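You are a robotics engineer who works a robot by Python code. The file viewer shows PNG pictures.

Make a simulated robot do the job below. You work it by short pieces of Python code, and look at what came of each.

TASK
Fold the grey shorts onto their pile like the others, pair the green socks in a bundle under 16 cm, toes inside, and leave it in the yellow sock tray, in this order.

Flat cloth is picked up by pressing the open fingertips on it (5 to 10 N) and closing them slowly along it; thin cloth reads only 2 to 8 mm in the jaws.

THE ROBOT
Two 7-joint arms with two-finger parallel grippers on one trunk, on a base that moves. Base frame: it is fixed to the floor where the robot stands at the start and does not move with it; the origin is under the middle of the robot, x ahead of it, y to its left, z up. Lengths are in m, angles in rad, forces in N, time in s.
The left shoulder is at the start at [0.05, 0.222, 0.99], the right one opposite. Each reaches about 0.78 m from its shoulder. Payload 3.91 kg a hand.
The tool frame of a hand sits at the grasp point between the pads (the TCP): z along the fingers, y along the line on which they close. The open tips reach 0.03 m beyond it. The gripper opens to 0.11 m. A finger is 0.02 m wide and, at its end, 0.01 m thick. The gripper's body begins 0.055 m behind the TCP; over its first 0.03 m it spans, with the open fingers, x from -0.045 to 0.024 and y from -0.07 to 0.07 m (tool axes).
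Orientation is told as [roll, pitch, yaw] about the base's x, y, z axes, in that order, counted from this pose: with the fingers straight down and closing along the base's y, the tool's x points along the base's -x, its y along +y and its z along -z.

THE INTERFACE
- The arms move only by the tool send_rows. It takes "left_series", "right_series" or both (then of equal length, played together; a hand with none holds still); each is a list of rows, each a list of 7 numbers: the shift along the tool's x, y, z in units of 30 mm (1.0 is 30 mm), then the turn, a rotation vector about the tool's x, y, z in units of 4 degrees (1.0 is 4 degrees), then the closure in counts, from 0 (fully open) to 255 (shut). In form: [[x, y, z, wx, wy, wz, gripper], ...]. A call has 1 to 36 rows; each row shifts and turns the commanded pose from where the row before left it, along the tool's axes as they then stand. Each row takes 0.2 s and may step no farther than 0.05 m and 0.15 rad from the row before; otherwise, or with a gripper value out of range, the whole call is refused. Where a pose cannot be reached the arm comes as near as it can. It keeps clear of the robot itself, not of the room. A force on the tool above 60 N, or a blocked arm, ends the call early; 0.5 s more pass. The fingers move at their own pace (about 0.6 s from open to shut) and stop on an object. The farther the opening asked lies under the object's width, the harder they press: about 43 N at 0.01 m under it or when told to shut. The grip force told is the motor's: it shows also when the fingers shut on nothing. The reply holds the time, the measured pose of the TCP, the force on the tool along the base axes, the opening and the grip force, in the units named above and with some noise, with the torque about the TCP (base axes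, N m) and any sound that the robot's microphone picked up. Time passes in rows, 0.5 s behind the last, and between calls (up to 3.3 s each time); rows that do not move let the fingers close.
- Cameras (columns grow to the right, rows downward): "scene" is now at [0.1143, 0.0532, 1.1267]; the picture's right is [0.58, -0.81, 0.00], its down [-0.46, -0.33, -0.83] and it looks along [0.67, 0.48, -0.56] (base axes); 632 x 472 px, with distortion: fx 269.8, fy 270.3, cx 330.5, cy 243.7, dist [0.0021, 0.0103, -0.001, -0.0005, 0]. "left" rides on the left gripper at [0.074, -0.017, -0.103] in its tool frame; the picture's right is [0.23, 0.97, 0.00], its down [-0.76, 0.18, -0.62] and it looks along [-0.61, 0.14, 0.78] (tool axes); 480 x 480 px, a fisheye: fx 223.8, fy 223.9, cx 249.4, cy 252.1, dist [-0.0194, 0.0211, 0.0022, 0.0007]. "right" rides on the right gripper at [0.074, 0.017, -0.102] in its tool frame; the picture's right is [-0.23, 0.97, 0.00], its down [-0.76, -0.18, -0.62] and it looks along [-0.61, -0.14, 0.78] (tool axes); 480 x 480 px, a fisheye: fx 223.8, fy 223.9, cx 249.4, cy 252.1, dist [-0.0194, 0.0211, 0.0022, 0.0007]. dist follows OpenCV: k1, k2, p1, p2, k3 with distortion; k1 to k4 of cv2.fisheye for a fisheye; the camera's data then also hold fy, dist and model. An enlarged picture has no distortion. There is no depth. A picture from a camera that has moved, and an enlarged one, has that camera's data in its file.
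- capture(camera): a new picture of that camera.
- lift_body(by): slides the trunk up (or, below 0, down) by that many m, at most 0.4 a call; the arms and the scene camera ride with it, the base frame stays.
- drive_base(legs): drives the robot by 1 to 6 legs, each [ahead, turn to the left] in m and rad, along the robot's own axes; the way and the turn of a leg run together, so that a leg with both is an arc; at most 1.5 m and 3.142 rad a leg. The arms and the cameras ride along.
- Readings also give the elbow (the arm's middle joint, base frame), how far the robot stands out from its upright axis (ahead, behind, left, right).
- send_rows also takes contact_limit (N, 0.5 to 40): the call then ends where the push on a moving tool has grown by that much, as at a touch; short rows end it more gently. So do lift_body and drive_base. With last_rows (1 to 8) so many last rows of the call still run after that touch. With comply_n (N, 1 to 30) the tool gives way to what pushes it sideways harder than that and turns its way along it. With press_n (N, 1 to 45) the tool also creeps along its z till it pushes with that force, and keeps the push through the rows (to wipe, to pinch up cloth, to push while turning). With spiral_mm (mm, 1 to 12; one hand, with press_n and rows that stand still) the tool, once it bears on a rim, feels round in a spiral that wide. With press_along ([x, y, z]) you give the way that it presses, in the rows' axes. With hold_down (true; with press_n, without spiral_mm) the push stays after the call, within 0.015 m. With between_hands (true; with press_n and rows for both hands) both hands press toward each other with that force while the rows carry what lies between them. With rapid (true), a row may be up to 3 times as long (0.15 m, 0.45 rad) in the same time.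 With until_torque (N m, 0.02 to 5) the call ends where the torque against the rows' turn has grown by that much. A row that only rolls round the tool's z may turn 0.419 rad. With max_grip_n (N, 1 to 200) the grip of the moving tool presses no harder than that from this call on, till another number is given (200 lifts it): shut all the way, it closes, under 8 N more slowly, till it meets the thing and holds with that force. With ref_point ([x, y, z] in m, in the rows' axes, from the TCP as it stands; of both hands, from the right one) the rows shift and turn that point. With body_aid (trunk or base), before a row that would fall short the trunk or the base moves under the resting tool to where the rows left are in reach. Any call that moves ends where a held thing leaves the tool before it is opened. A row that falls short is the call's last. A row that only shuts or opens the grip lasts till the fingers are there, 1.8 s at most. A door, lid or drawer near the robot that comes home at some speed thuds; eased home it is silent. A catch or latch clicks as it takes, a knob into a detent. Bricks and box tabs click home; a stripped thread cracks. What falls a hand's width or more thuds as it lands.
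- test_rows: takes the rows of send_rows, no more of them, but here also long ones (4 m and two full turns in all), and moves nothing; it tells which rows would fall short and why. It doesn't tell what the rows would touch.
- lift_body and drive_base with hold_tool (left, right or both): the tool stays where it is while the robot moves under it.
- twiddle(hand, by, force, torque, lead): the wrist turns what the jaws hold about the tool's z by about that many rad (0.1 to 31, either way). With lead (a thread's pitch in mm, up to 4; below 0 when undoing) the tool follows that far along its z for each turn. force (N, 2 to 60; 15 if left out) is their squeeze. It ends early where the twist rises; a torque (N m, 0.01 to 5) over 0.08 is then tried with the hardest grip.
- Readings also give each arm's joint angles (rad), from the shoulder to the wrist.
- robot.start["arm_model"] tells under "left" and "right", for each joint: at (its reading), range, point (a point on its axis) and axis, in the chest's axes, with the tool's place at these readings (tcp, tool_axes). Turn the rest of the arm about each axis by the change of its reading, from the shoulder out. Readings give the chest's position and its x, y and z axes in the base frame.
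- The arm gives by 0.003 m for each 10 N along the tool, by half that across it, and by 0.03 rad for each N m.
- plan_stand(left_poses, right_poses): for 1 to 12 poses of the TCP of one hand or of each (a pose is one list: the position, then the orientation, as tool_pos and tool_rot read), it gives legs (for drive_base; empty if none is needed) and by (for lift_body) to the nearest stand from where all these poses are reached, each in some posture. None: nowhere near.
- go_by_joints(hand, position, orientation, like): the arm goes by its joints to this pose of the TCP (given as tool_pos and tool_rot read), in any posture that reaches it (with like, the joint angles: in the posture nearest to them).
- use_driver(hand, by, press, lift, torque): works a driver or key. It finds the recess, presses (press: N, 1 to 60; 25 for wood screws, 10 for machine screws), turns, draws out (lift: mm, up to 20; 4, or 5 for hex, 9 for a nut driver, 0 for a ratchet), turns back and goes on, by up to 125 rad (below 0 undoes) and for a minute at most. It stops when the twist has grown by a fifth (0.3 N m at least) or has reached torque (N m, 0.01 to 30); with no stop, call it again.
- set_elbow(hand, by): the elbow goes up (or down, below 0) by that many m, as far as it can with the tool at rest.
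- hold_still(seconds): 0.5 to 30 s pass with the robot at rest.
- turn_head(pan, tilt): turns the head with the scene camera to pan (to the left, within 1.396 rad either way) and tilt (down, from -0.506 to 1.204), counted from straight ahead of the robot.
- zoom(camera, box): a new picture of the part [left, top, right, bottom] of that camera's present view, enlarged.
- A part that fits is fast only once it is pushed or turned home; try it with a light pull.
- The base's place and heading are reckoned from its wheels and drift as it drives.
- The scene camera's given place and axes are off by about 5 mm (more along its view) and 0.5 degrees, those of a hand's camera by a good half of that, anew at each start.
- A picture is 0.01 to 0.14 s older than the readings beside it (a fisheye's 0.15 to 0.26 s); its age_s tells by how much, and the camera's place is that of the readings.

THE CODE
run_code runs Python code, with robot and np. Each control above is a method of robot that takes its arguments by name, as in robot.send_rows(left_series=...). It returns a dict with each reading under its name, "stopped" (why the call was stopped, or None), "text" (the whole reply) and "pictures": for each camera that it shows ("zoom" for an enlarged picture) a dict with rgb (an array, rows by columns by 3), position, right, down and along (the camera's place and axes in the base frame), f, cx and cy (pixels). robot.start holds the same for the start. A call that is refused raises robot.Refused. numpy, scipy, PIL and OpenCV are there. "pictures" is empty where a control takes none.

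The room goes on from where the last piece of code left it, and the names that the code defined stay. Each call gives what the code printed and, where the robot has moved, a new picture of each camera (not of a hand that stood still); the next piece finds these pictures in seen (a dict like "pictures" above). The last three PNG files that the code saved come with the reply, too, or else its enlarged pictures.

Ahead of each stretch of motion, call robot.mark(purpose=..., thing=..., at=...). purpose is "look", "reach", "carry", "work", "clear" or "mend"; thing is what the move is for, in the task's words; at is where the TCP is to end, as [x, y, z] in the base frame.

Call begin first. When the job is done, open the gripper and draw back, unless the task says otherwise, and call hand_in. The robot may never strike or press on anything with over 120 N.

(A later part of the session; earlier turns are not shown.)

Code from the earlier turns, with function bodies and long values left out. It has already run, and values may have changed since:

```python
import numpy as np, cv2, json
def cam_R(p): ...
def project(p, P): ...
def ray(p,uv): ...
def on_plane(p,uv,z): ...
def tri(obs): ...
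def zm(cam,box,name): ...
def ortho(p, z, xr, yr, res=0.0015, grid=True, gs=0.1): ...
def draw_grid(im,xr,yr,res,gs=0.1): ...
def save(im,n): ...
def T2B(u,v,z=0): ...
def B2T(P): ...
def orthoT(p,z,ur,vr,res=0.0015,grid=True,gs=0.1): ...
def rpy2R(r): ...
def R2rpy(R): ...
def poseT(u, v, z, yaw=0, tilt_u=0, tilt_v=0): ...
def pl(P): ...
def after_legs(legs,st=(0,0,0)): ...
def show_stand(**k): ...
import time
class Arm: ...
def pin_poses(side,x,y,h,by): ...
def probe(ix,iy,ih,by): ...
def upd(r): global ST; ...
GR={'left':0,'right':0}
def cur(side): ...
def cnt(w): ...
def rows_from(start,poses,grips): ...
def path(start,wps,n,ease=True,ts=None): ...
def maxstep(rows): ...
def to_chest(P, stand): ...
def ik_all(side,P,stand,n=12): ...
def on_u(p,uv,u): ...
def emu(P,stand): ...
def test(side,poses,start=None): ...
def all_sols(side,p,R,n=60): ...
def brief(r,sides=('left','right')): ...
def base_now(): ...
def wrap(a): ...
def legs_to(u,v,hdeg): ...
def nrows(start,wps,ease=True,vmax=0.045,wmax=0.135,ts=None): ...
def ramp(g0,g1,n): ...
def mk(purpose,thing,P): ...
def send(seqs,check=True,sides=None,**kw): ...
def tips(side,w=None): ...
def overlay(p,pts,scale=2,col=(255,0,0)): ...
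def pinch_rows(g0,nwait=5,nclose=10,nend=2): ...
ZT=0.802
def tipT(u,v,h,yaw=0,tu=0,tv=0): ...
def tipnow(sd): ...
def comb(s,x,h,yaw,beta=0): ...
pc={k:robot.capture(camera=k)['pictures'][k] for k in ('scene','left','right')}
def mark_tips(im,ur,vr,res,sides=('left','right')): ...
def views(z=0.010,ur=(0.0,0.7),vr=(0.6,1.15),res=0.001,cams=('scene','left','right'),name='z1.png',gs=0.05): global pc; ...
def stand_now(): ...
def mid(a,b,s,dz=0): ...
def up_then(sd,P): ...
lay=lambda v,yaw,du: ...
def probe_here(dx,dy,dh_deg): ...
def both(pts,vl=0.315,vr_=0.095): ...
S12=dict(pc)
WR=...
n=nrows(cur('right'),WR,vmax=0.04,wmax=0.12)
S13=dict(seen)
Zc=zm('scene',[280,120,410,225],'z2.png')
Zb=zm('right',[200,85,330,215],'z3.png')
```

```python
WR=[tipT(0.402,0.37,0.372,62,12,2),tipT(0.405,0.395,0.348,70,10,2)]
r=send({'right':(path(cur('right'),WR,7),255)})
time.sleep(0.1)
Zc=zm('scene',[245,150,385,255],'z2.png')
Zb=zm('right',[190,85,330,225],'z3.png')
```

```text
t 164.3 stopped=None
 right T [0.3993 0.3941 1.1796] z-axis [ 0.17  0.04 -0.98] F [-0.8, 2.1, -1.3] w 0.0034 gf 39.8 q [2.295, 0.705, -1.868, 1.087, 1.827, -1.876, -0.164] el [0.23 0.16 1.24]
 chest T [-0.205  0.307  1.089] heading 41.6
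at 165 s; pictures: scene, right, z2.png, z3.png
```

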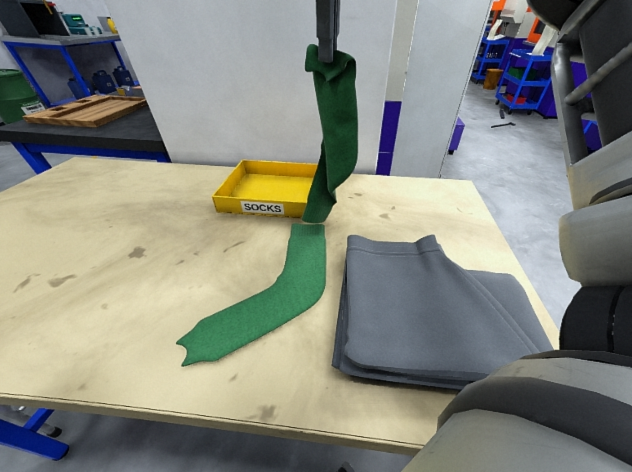

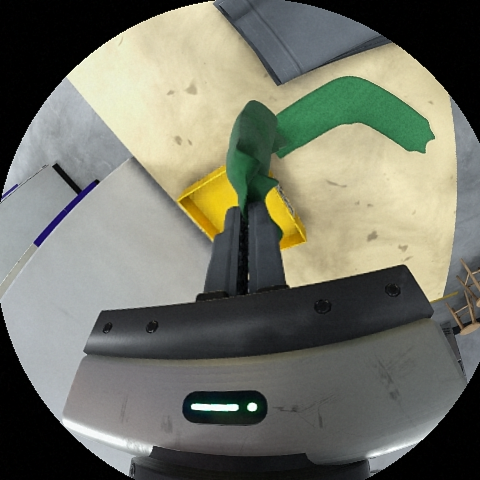

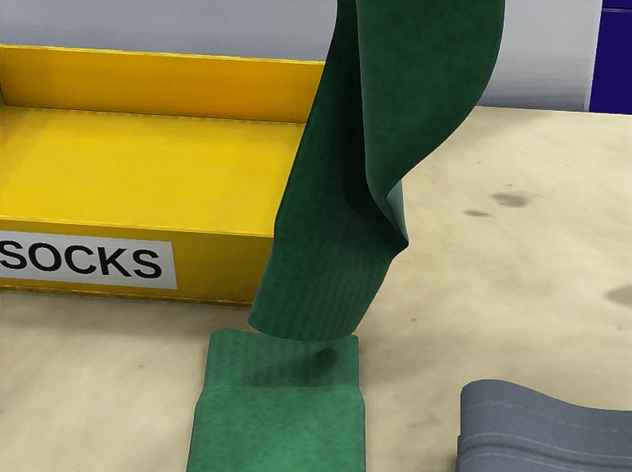

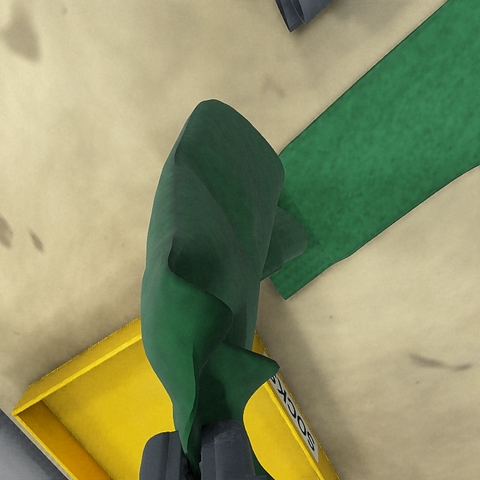

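```python
for px in [(248,322),(300,341),(352,337),(408,245)]:
    for q in [(307,248),(262,281)]:
        X,e=tri([(Zc,px),(Zb,q)]); print(px,q,(B2T(X)-[0,0,ZT]).round(3),np.round(e,1))
for h in (0.01,0.02,0.03):
    print(h,B2T(on_plane(Zc,[(248,322),(352,337)],ZT+h)).round(3).tolist(),B2T(on_plane(Zb,[(307,248),(262,281)],ZT+h)).round(3).tolist())
```

```text
(248, 322) (307, 248) [0.396 0.456 0.043] [19.1 14.4]
(248, 322) (262, 281) [0.441 0.468 0.009] [16.  11.6]
(300, 341) (307, 248) [0.397 0.443 0.036] [8.6 6.7]
(300, 341) (262, 281) [0.442 0.454 0.001] [11.7  8.8]
(352, 337) (307, 248) [0.394 0.427 0.047] [33.1 26.8]
(352, 337) (262, 281) [0.437 0.436 0.016] [36.2 28.1]
(408, 245) (307, 248) [0.384 0.404 0.112] [47.5 42.4]
(408, 245) (262, 281) [0.419 0.409 0.091] [50.4 43.1]
0.01 [[0.442, 0.476, 0.812], [0.435, 0.418, 0.812]] [[0.401, 0.455, 0.812], [0.441, 0.458, 0.812]]
0.02 [[0.429, 0.473, 0.822], [0.422, 0.416, 0.822]] [[0.399, 0.452, 0.822], [0.439, 0.455, 0.822]]
0.03 [[0.416, 0.47, 0.832], [0.409, 0.414, 0.832]] [[0.398, 0.449, 0.832], [0.437, 0.453, 0.832]]
at 165 s; pictures: none, as the robot has not moved
```

```python
WR=[tipT(0.428,0.404,0.338,72,11,2),tipT(0.416,0.405,0.320,72,10,2),tipT(0.368,0.41,0.286,72,8,1),tipT(0.30,0.422,0.228,69,5,0),tipT(0.255,0.44,0.185,64,3,0)]
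ts=[0,0.17,0.28,0.5,0.78,1]
r=send({'right':(path(cur('right'),WR,16,ts=ts),255)})
Zc=zm('scene',[200,130,420,300],'z2.png')
Zb=zm('right',[150,85,350,285],'z3.png')
```

```text
t 169.3 stopped=None
 right T [0.2548 0.4401 1.0158] z-axis [ 0.06 -0.   -1.  ] F [0.4, 1.3, -0.6] w 0.0034 gf 39.0 q [2.128, 0.796, -1.902, 1.81, 1.904, -1.571, 0.555] el [0.26 0.15 1.2 ]
 chest T [-0.205  0.307  1.089] heading 41.6
at 170 s; pictures: scene, right, z2.png, z3.png
```

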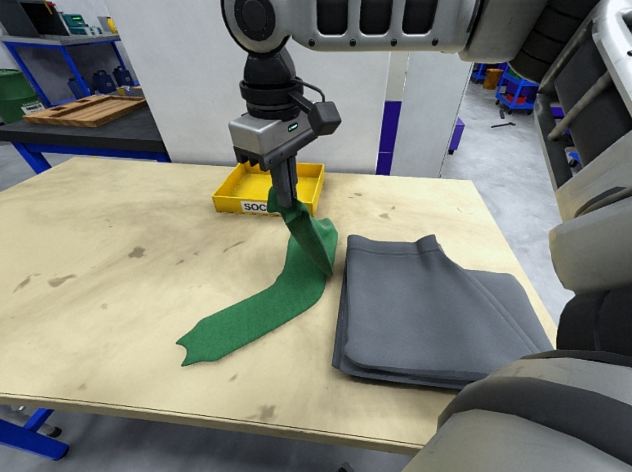

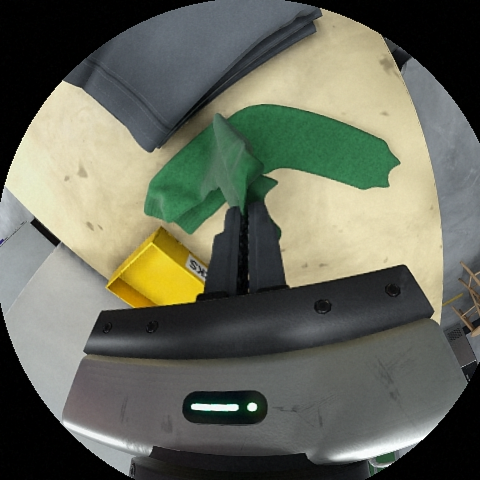

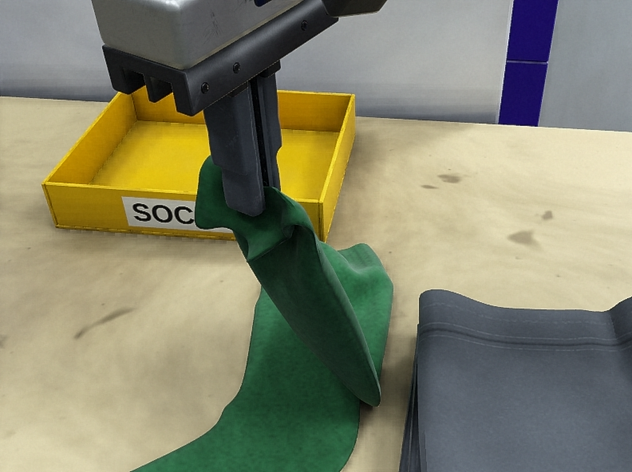

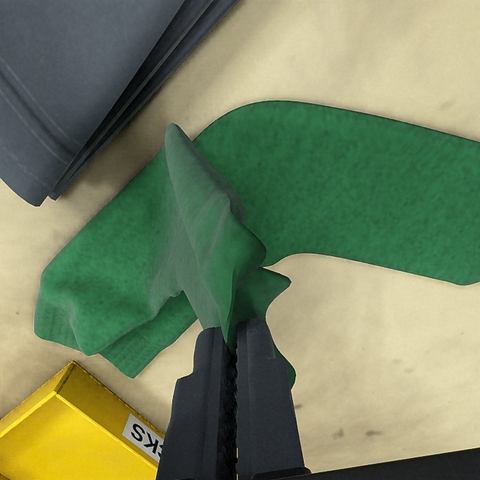

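```python
S14=dict(seen)
def green_mask(im):
    a=im.astype(int); return ((a[...,1]-a[...,0]>18)&(a[...,1]-a[...,2]>5)).astype(np.uint8)
ur,vr,res=(0.03,0.53),(0.30,0.68),0.0007
def outlineA(im,ur,vr,res,cam='scene',dv=0.0):
    ref=orthoT(S12['scene'],ZT+0.004,ur,(vr[0]+dv,vr[1]+dv),res,grid=False)
    cs,_=cv2.findContours(green_mask(ref),cv2.RETR_EXTERNAL,cv2.CHAIN_APPROX_NONE)
    cv2.drawContours(im,[max(cs,key=len)],-1,(255,255,255),1); return im
save(np.hstack([outlineA(orthoT(Zc,ZT+0.004,ur,vr,res,gs=0.05),ur,vr,res),outlineA(orthoT(S14['right'],ZT+0.004,ur,vr,res,gs=0.05),ur,vr,res,dv=0.01)]),'z1.png')
Zd=zm('scene',[285,195,365,255],'z2.png')
Ze=zm('right',[130,160,220,250],'z3.png')
```

```text
at 170 s; pictures: z1.png, z2.png, z3.png
```

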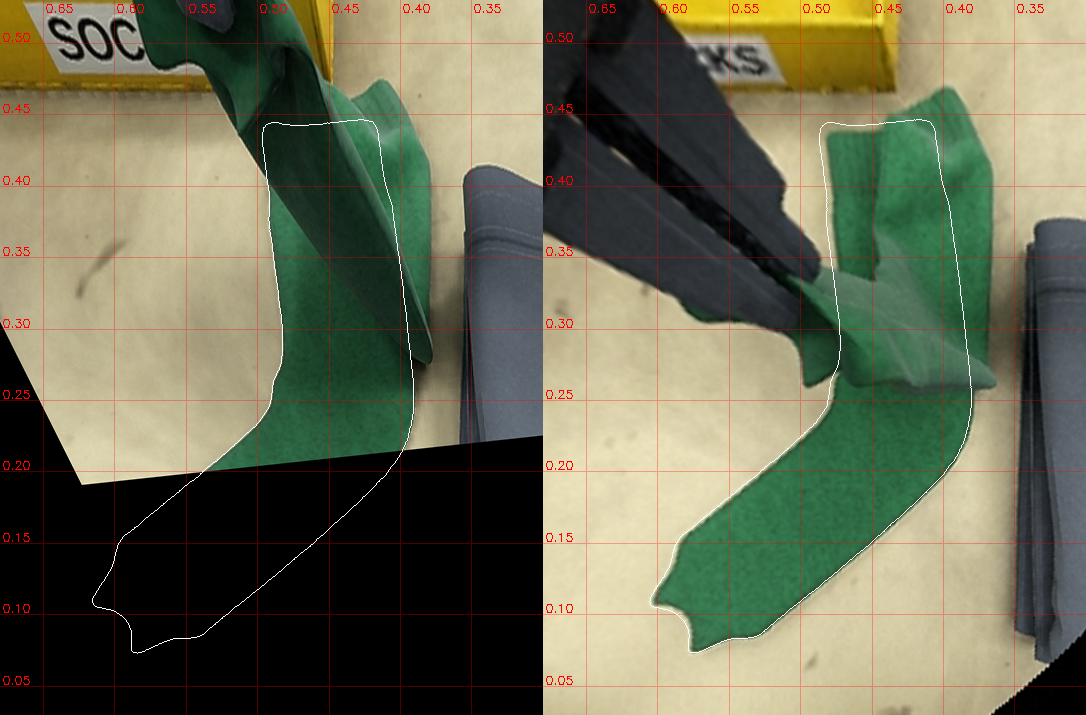

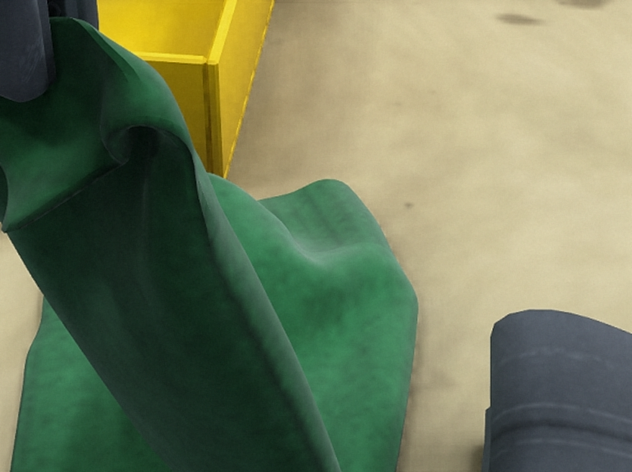

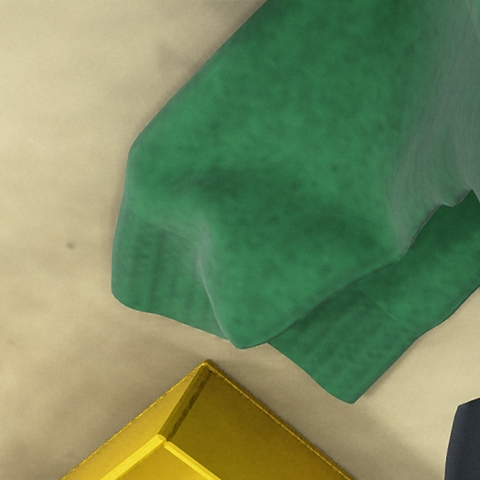

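```python
WR=[tipT(0.33,0.432,0.275,56,6,1),tipT(0.394,0.415,0.35,48,10,2)]
mk('mend','green socks',tipT(0.1415,0.554,0.01))
r=send({'right':(path(cur('right'),WR,10),255)})
Zc=zm('scene',[245,150,385,255],'z2.png')
Zb=zm('right',[190,85,330,225],'z3.png')
```

```text
t 172.0 stopped=None
 right T [0.3887 0.4125 1.1824] z-axis [ 0.17  0.04 -0.98] F [0.4, 0.6, -0.4] w 0.0034 gf 39.6 q [2.306, 0.656, -1.89, 1.075, 1.866, -1.861, 0.262] el [0.23 0.17 1.25]
 chest T [-0.205  0.307  1.088] heading 41.6
at 173 s; pictures: scene, right, z2.png, z3.png
```

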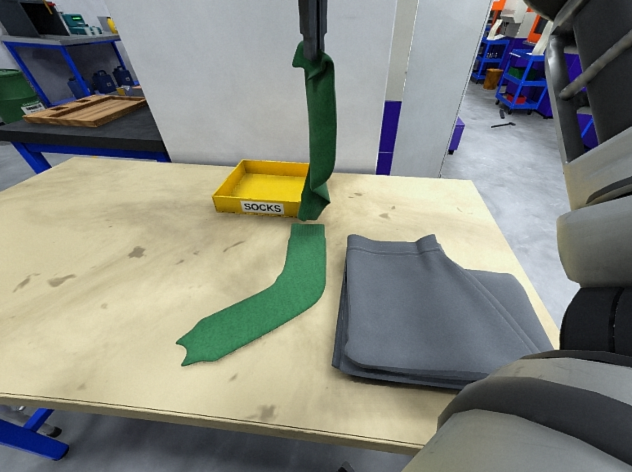

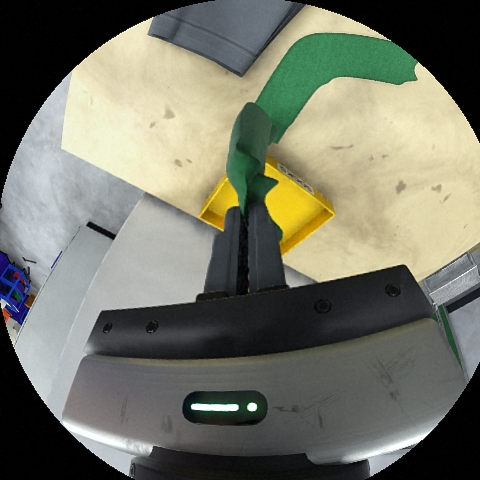

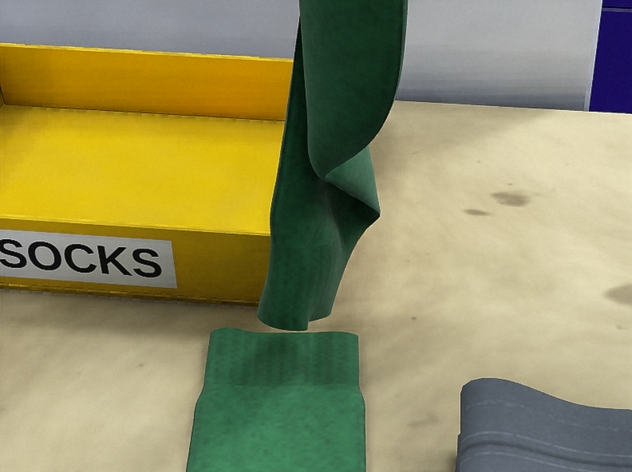

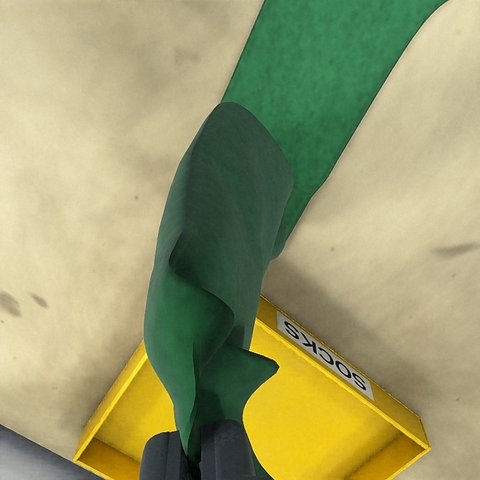

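```python
for h in (0.015,0.025,0.035):
    print(h,B2T(on_plane(Zc,[(258,317),(305,330),(331,314)],ZT+h)).round(3).tolist())
WR=[tipT(0.404,0.417,0.336,50,10,2),tipT(0.388,0.424,0.320,51,9,2),tipT(0.345,0.438,0.285,52,7,1),tipT(0.295,0.455,0.232,53,4,0),tipT(0.255,0.472,0.185,53,2,0)]
ts=[0,0.14,0.27,0.5,0.78,1]
mk('carry','green socks',tipT(0.1415,0.554,0.01))
r=send({'right':(path(cur('right'),WR,15,ts=ts),255)})
def sockviews(z=0.004,ur=(0.03,0.53),vr=(0.30,0.68),res=0.0007,cams=('scene','right'),outline=True,gs=0.05):
    global pc
    pc={k:robot.capture(camera=k)['pictures'][k] for k in cams}
    ims=[]
    for k in cams:
        im=mark_tips(orthoT(pc[k],ZT+z,ur,vr,res,gs=gs),ur,vr,res)
        if outline: outlineA(im,ur,vr,res,dv=0 if k=='scene' else 0.01)
        ims.append(im)
    save(np.hstack(ims),'z1.png')
sockviews()
Zd=zm('scene',[230,170,390,290],'z2.png')
Ze=zm('right',[130,90,310,270],'z3.png')
```

```text
0.015 [[0.44, 0.47, 0.817], [0.431, 0.443, 0.817], [0.447, 0.431, 0.817]]
0.025 [[0.427, 0.467, 0.827], [0.418, 0.44, 0.827], [0.433, 0.428, 0.827]]
0.035 [[0.413, 0.464, 0.837], [0.405, 0.438, 0.837], [0.42, 0.426, 0.837]]
t 176.9 stopped=None
 right T [0.2543 0.4713 1.0158] z-axis [ 0.04 -0.   -1.  ] F [-0.3, 1.2, -0.3] w 0.0034 gf 40.0 q [2.11, 0.691, -1.915, 1.7, 1.937, -1.545, 0.731] el [0.25 0.18 1.21]
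 chest T [-0.205  0.307  1.089] heading 41.6
at 177 s; pictures: scene, right, z1.png, z2.png, z3.png
```

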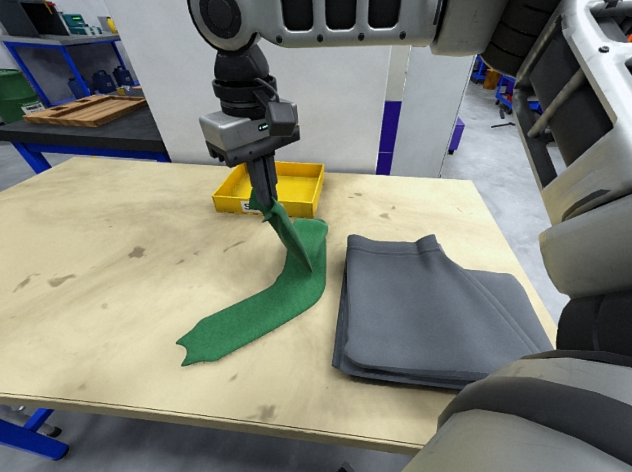

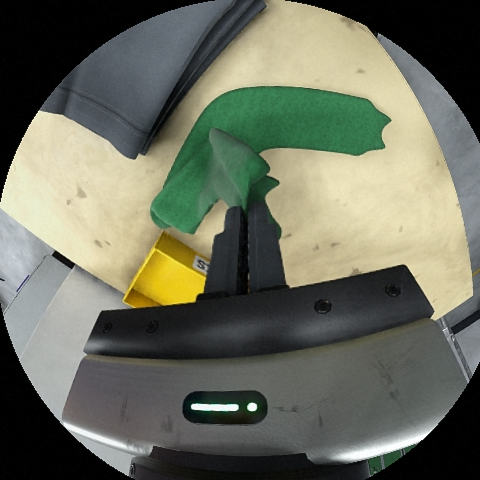

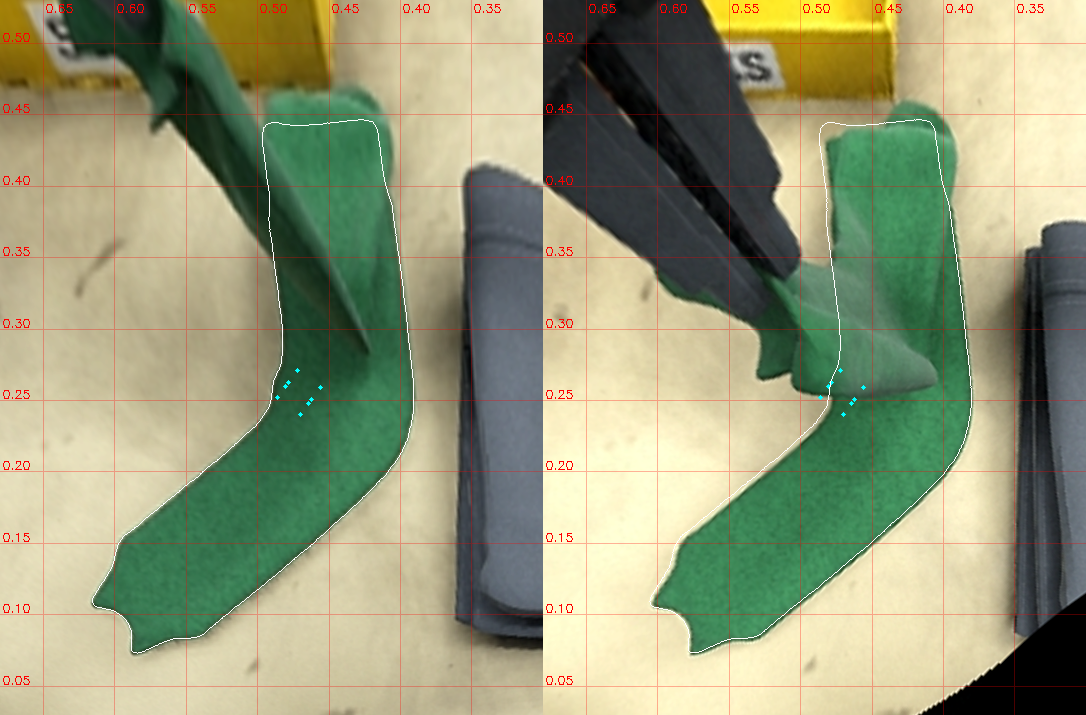

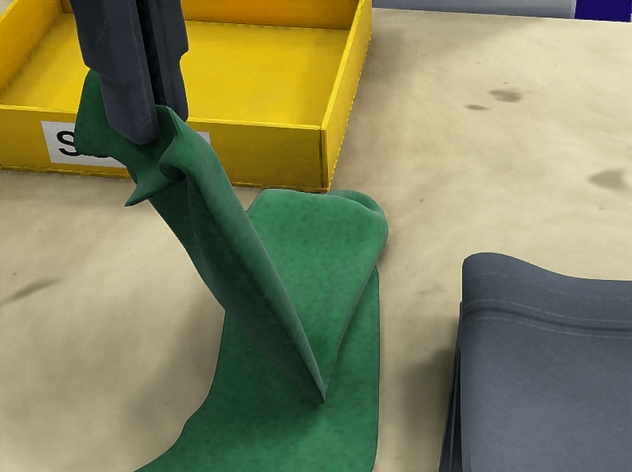

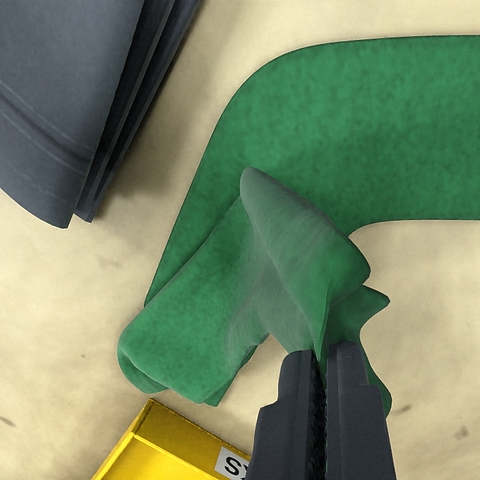

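```python
WR=[tipT(0.20,0.458,0.15,58),tipT(0.137,0.452,0.10,62)]
r=send({'right':(path(cur('right'),WR,9),255)})
sockviews()
Zd=zm('scene',[200,190,400,340],'z2.png')
```

```text
t 179.0 stopped=None
 right T [0.1364 0.452  0.9325] z-axis [ 0.    0.01 -1.  ] F [0.5, 1.8, 1.0] w 0.0034 gf 39.3 q [2.014, 0.66, -1.937, 2.126, 1.826, -1.318, 1.018] el [0.26 0.2  1.19]
 chest T [-0.205  0.307  1.089] heading 41.6
at 179 s; pictures: scene, right, z1.png, z2.png
```

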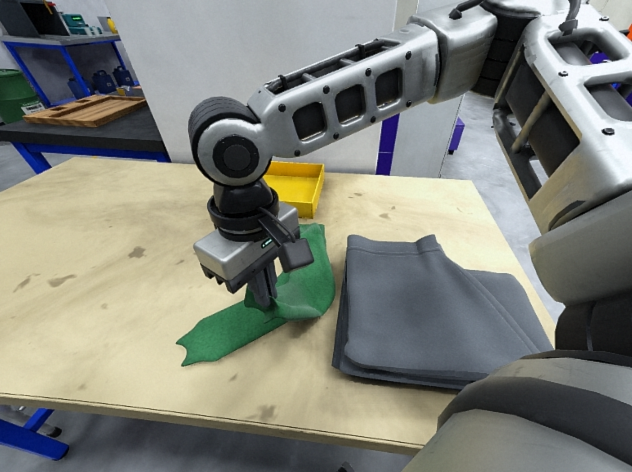

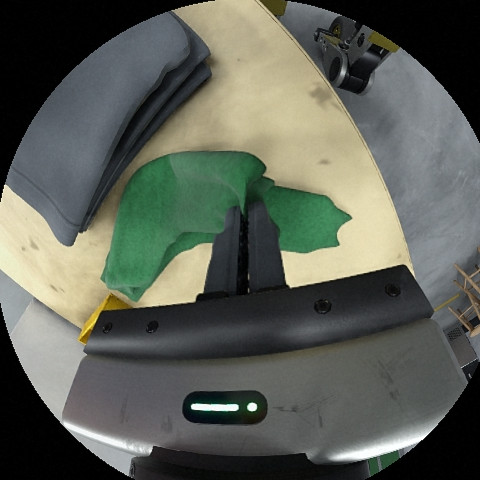

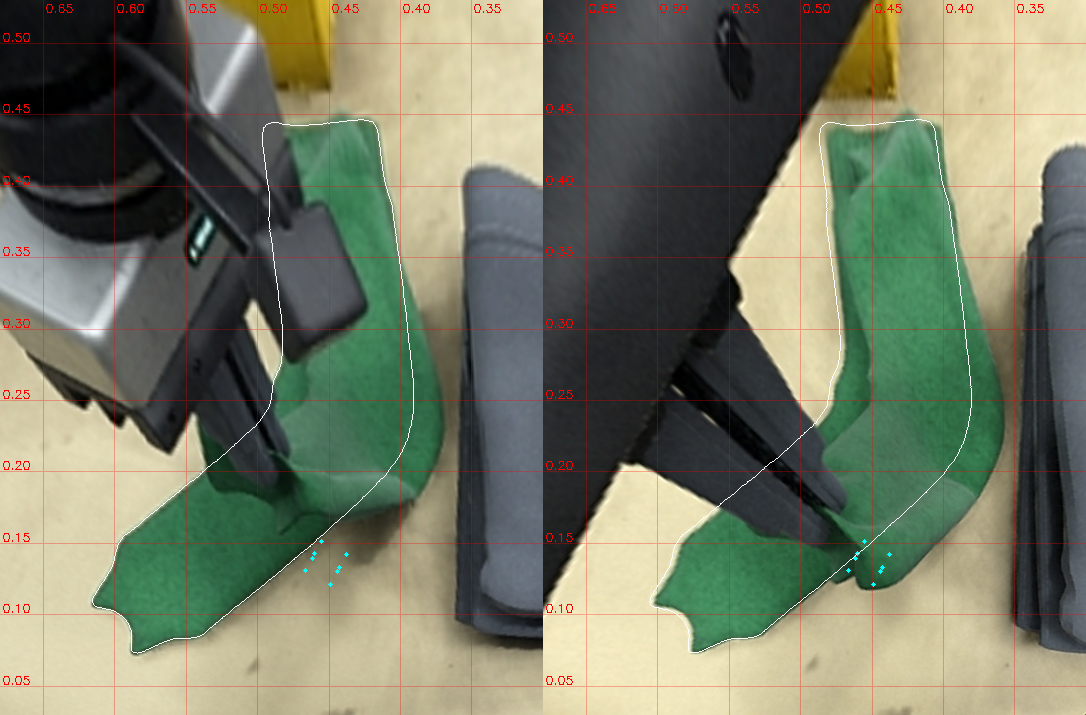

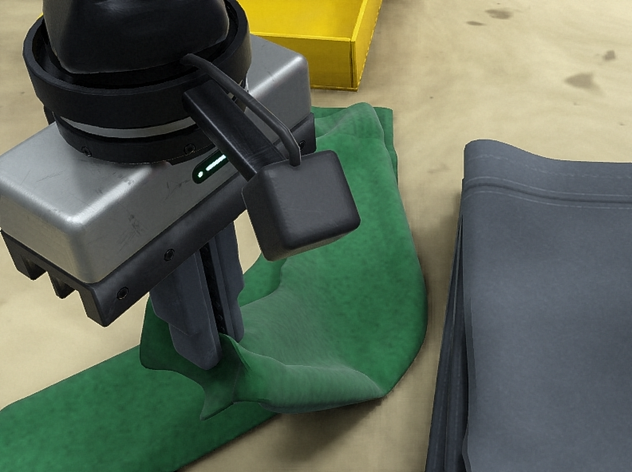

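```python
WR=[tipT(0.136,0.512,0.068,56),tipT(0.141,0.552,0.026,52)]
r=send({'right':(path(cur('right'),WR,7),255)})
sockviews()
Zd=zm('scene',[160,205,380,380],'z2.png')
```

```text
t 180.9 stopped=None
 right T [0.1407 0.5516 0.857 ] z-axis [ 0. -0. -1.] F [0.1, 2.2, 0.7] w 0.0034 gf 39.8 q [1.806, 0.332, -1.997, 1.717, 1.754, -1.203, 1.117] el [0.24 0.3  1.15]
 chest T [-0.205  0.307  1.089] heading 41.6
at 181 s; pictures: scene, right, z1.png, z2.png
```

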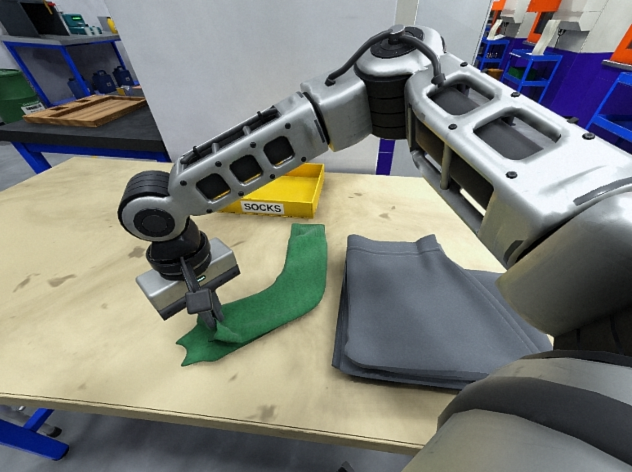

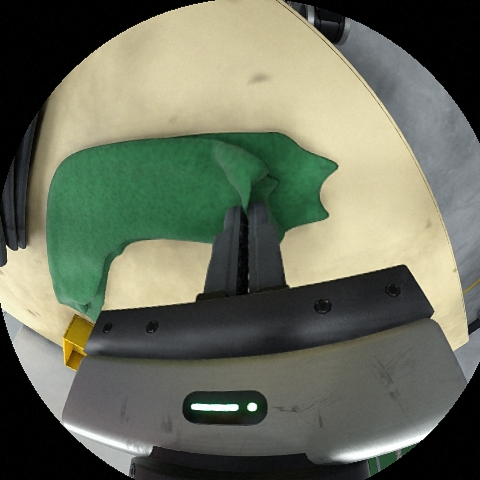

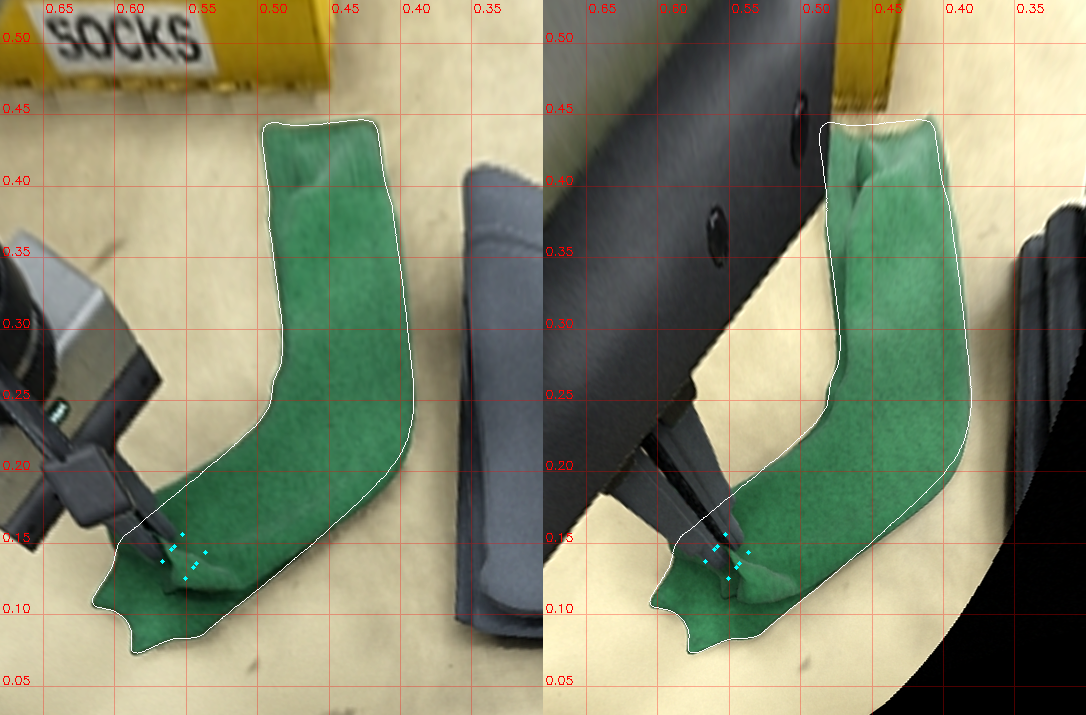

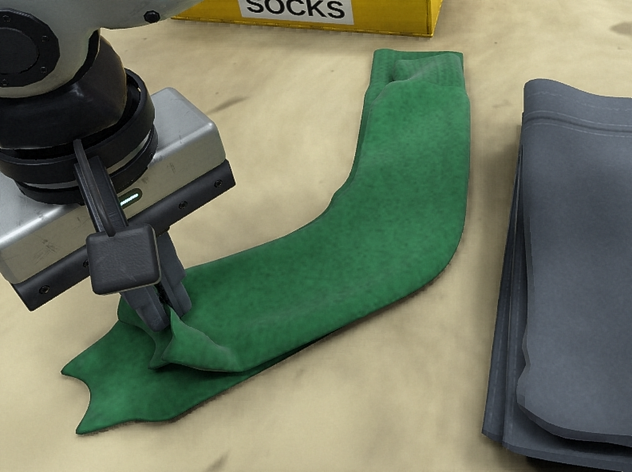

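```python
fd=np.array([-0.656,0.755])
G0=np.array([0.139,0.551])
def gp(s,h,yaw=45): q=G0+s*fd; return tipT(q[0],q[1],h,yaw)
poses=[gp(0,0.017,50),gp(0.001,0.009,48),gp(0.008,0.0085,46),gp(0.016,0.0085,44),gp(0.024,0.009,43),gp(0.026,0.010,43)]
g=[255,255,cnt(0.018),cnt(0.032),cnt(0.044),cnt(0.044)]
mk('work','green socks',tipT(0.39,0.44,0.02))
r=send({'right':(poses,g)})
sockviews(ur=(0.03,0.30),vr=(0.42,0.68),res=0.0004,gs=0.02)
Zd=zm('scene',[160,290,280,380],'z2.png')
```

```text
t 182.4 stopped=None
 right T [0.1219 0.5715 0.8427] z-axis [-0. -0. -1.] F [0.1, 1.3, 0.5] w 0.0439 gf 0.0 q [1.777, 0.237, -2.009, 1.653, 1.756, -1.173, 1.312] el [0.23 0.33 1.14]
 chest T [-0.205  0.307  1.089] heading 41.6
at 182 s; pictures: scene, right, z1.png, z2.png
```

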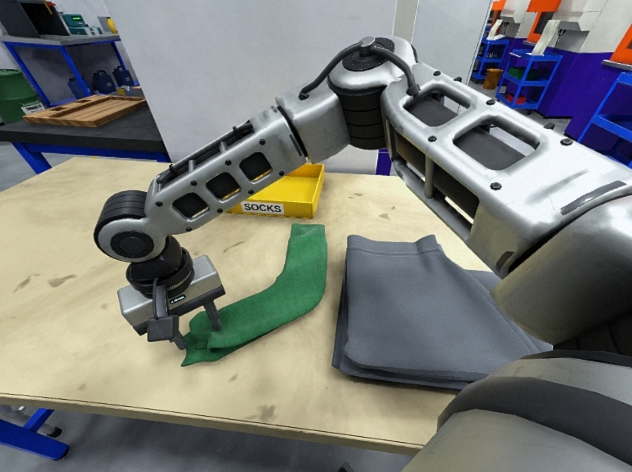

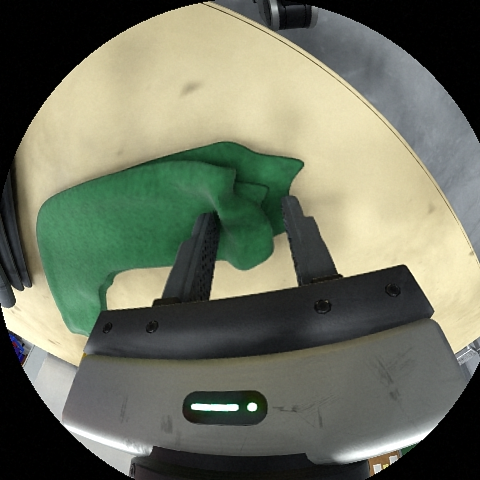

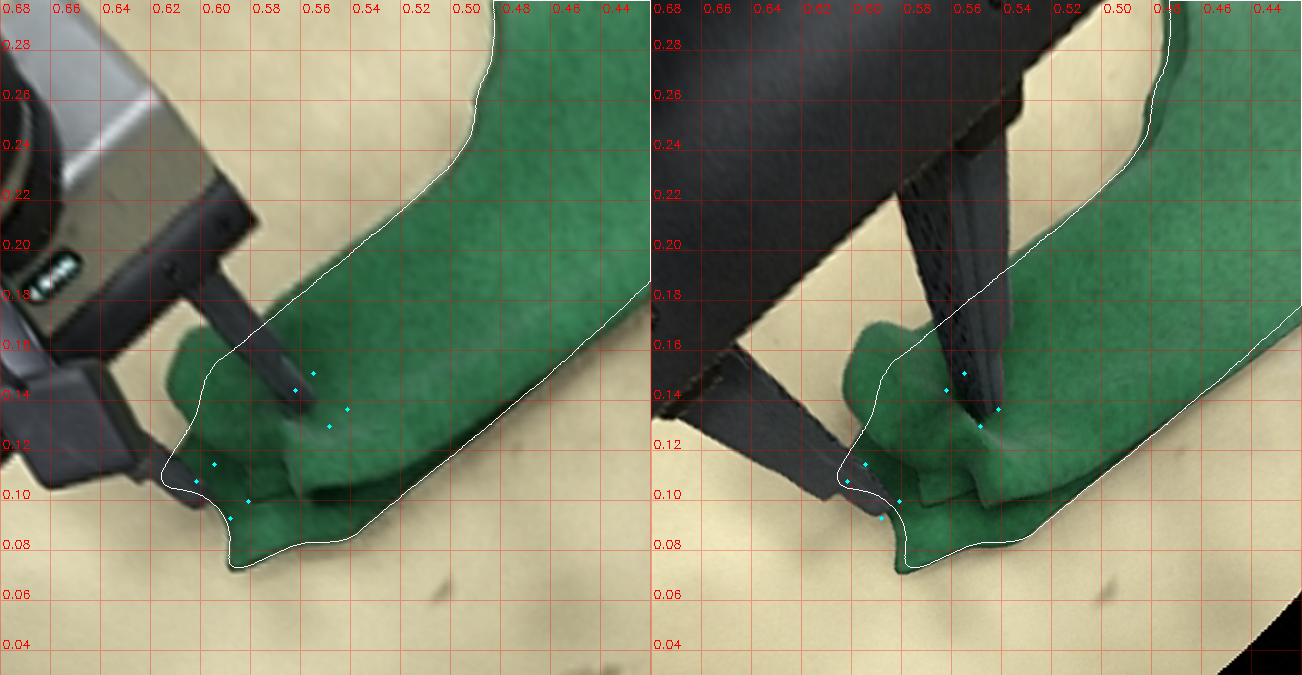

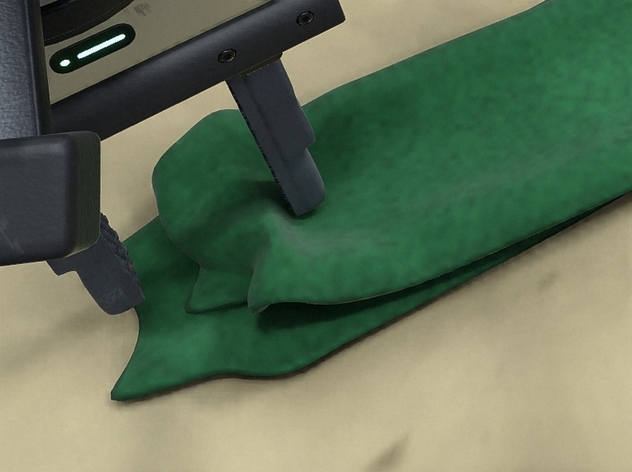

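```python
r=send({'right':([gp(0.020,0.008,43)],cnt(0.044))})
def pinch_rows2(g0,nwait=3,nclose=8,nend=2):
    # a hair of shift in each row, so that the rows keep their 0.2 s
    rows=pinch_rows(g0,nwait,nclose,nend)
    return [[(0.002 if i%2 else -0.002)]+list(rw[1:]) for i,rw in enumerate(rows)]
r=upd(robot.send_rows(right_series=pinch_rows2(cnt(0.044),nwait=4,nclose=9,nend=3),press_n=7)); GR['right']=255; brief(r,('right',)); print(tipnow('right'))
sockviews()
Zd=zm('scene',[160,290,280,380],'z2.png')
Ze=zm('right',[170,120,330,280],'z3.png')
```

```text
t 183.0 stopped=None
 right T [0.1258 0.5658 0.84  ] z-axis [-0. -0. -1.] F [-1.2, 1.3, -0.3] w 0.0439 gf 0.1 q [1.775, 0.258, -2.016, 1.67, 1.745, -1.166, 1.312] el [0.23 0.32 1.14]
 chest T [-0.205  0.307  1.089] heading 41.6
t 192.8 stopped=None
 right T [0.1263 0.5664 0.8338] z-axis [ 0.  0. -1.] F [-0.3, 1.4, 6.5] w 0.0057 gf 7.2 q [1.761, 0.257, -2.021, 1.669, 1.724, -1.157, 1.318] el [0.23 0.32 1.14]
 chest T [-0.205  0.307  1.089] heading 41.6
[0.12638145 0.56648691 0.0018003 ]
at 193 s; pictures: scene, right, z1.png, z2.png, z3.png
```

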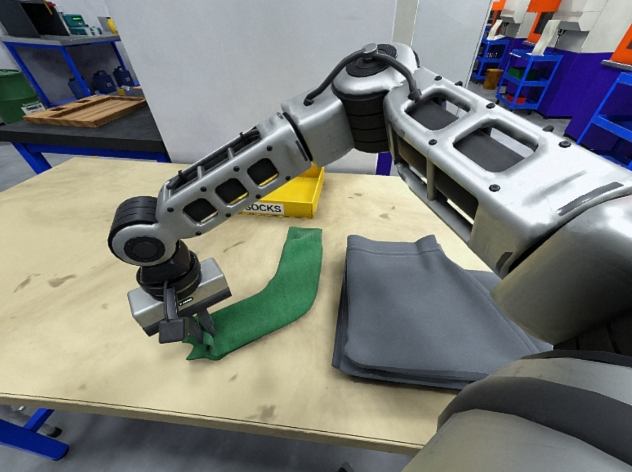

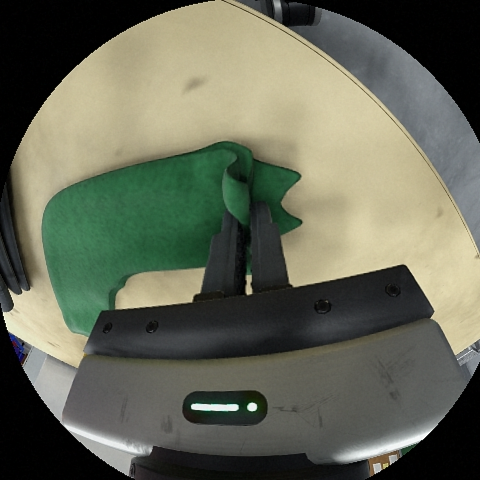

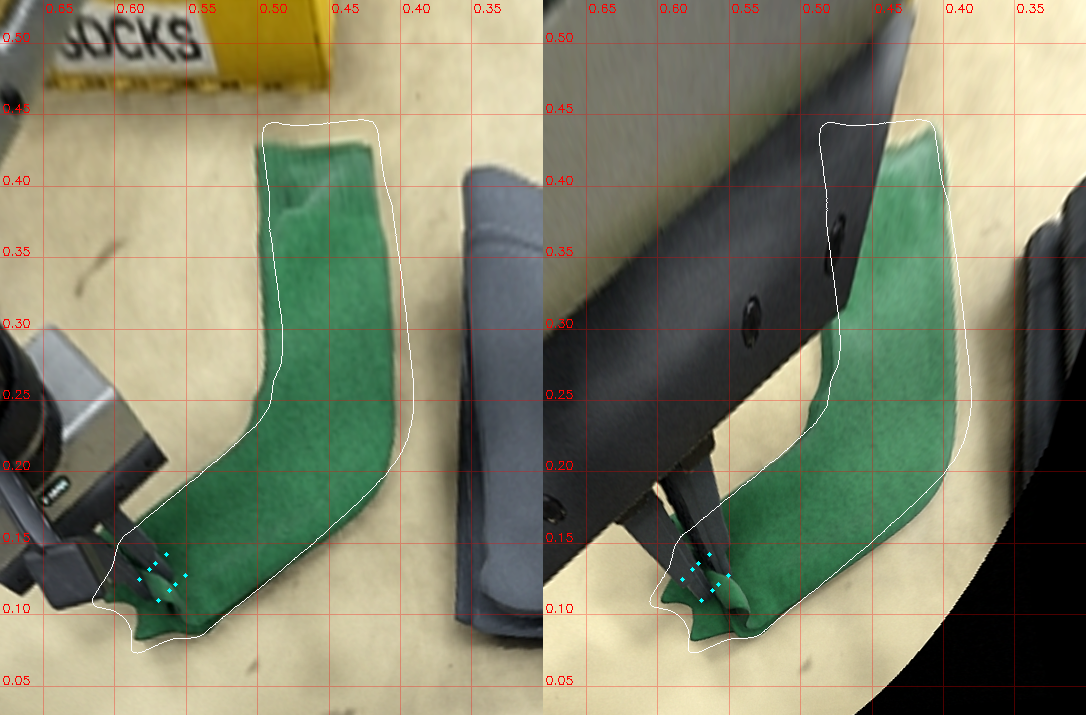

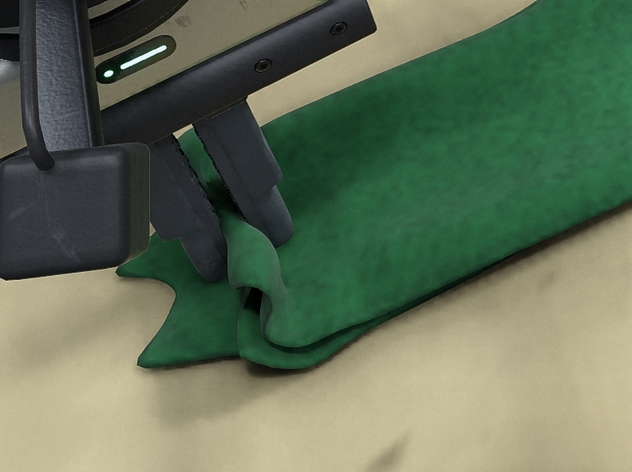

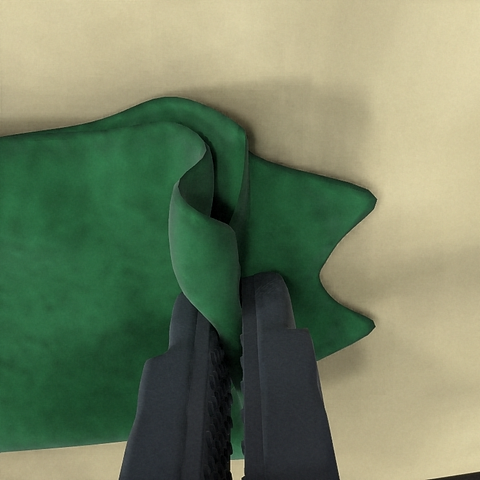

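```python
WR=[tipT(0.148,0.538,0.066,48),tipT(0.203,0.478,0.124,62),tipT(0.278,0.451,0.122,77,4),tipT(0.342,0.445,0.076,85,9),tipT(0.370,0.443,0.034,87,12)]
n=nrows(cur('right'),WR,vmax=0.032,wmax=0.1); print(n)
mk('work','green socks',WR[-1])
r=send({'right':(path(cur('right'),WR,n),255)})
sockviews(z=0.008,ur=(0.12,0.5),vr=(0.33,0.62),res=0.0005,gs=0.02,outline=False)
Zd=zm('scene',[230,195,390,325],'z2.png')
```

```text
18
t 196.7 stopped=None
 right T [0.3638 0.4434 0.8613] z-axis [ 0.2  -0.   -0.98] F [0.0, 1.8, -0.3] w 0.0055 gf 6.5 q [1.808, 0.782, -2.056, 1.583, 1.525, -1.244, 0.012] el [0.27 0.17 1.13]
 chest T [-0.205  0.307  1.089] heading 41.6
at 197 s; pictures: scene, right, z1.png, z2.png
```

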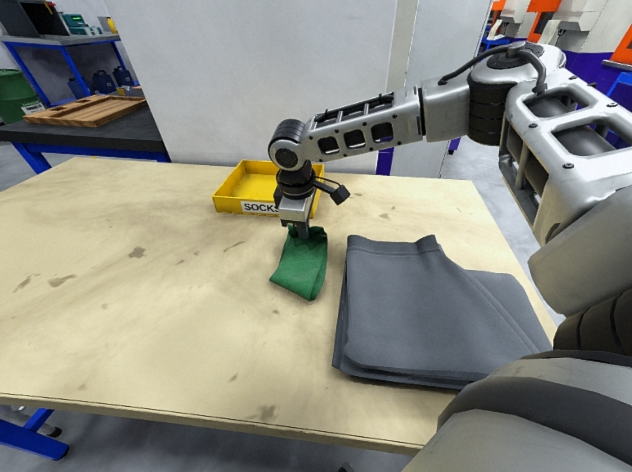

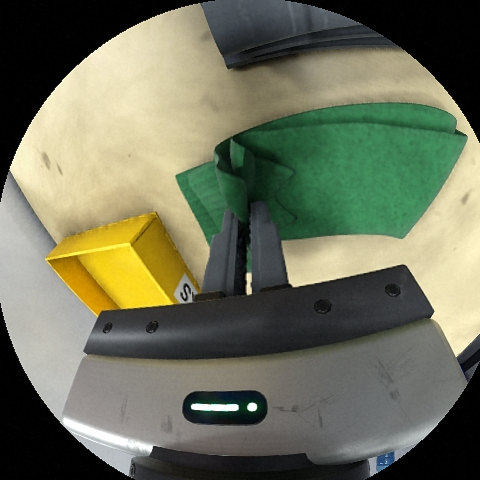

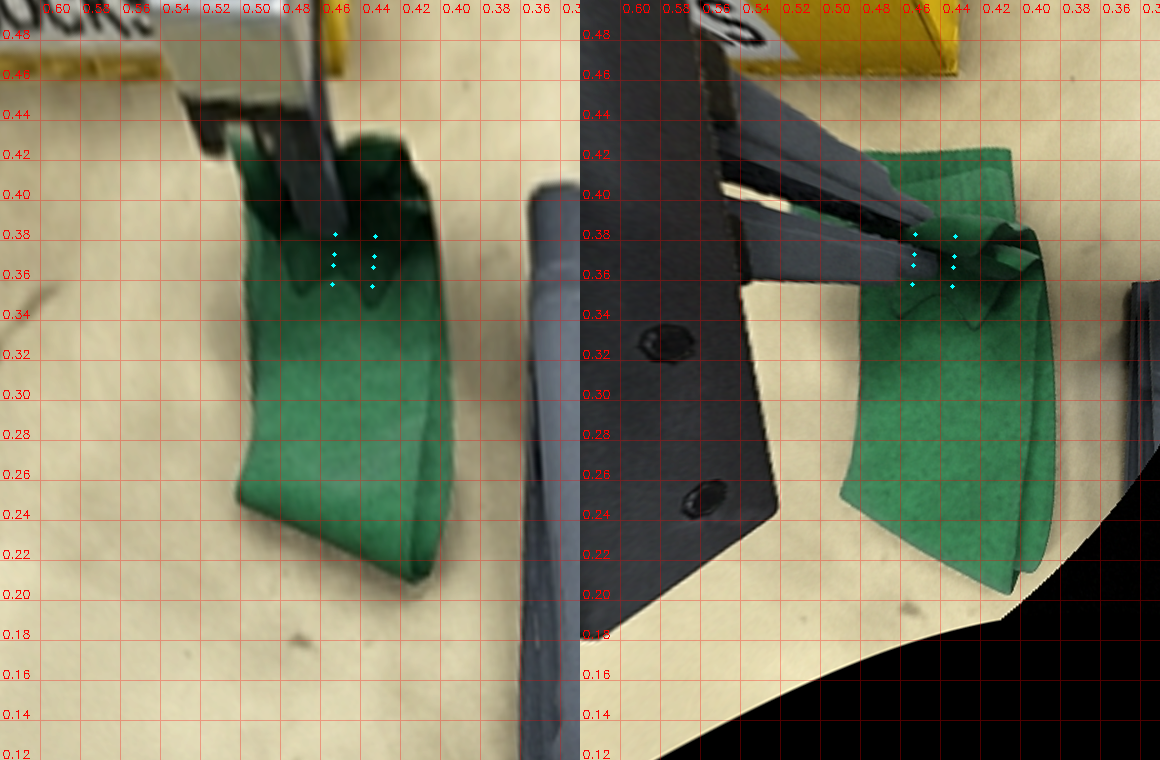

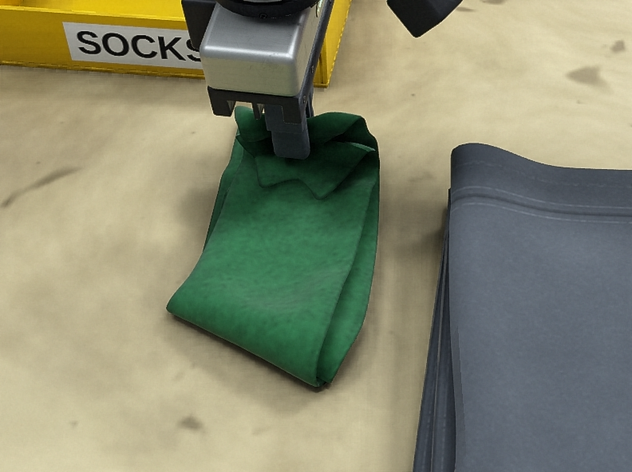

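```python
poses=[tipT(0.364,0.443,0.027,88,8),tipT(0.355,0.443,0.020,89,3),tipT(0.349,0.443,0.016,90,0),tipT(0.348,0.443,0.016,90,0),tipT(0.345,0.443,0.017,90,0),tipT(0.343,0.443,0.019,90,0),
       tipT(0.343,0.443,0.035,90),tipT(0.350,0.444,0.055,90),tipT(0.372,0.445,0.064,90),tipT(0.393,0.446,0.056,90),tipT(0.399,0.446,0.044,90)]
g=[255,255,255,cnt(0.016),cnt(0.024),cnt(0.024),cnt(0.024),cnt(0.026),cnt(0.032),cnt(0.032),cnt(0.032)]
mk('reach','green socks',tipT(0.399,0.446,0.005))
r=send({'right':(poses,g)})
sockviews(z=0.008,ur=(0.12,0.5),vr=(0.33,0.62),res=0.0005,gs=0.02,outline=False)
Zd=zm('scene',[230,195,390,325],'z2.png')
Ze=zm('right',[170,110,370,310],'z3.png')
```

```text
t 204.2 stopped=None
 right T [0.3987 0.4453 0.8762] z-axis [-0. -0. -1.] F [-0.2, 1.2, -1.0] w 0.0323 gf 0.1 q [1.744, 0.728, -1.958, 1.237, 1.789, -1.361, -0.386] el [0.28 0.19 1.12]
 chest T [-0.205  0.307  1.09 ] heading 41.6
at 204 s; pictures: scene, right, z1.png, z2.png, z3.png
```

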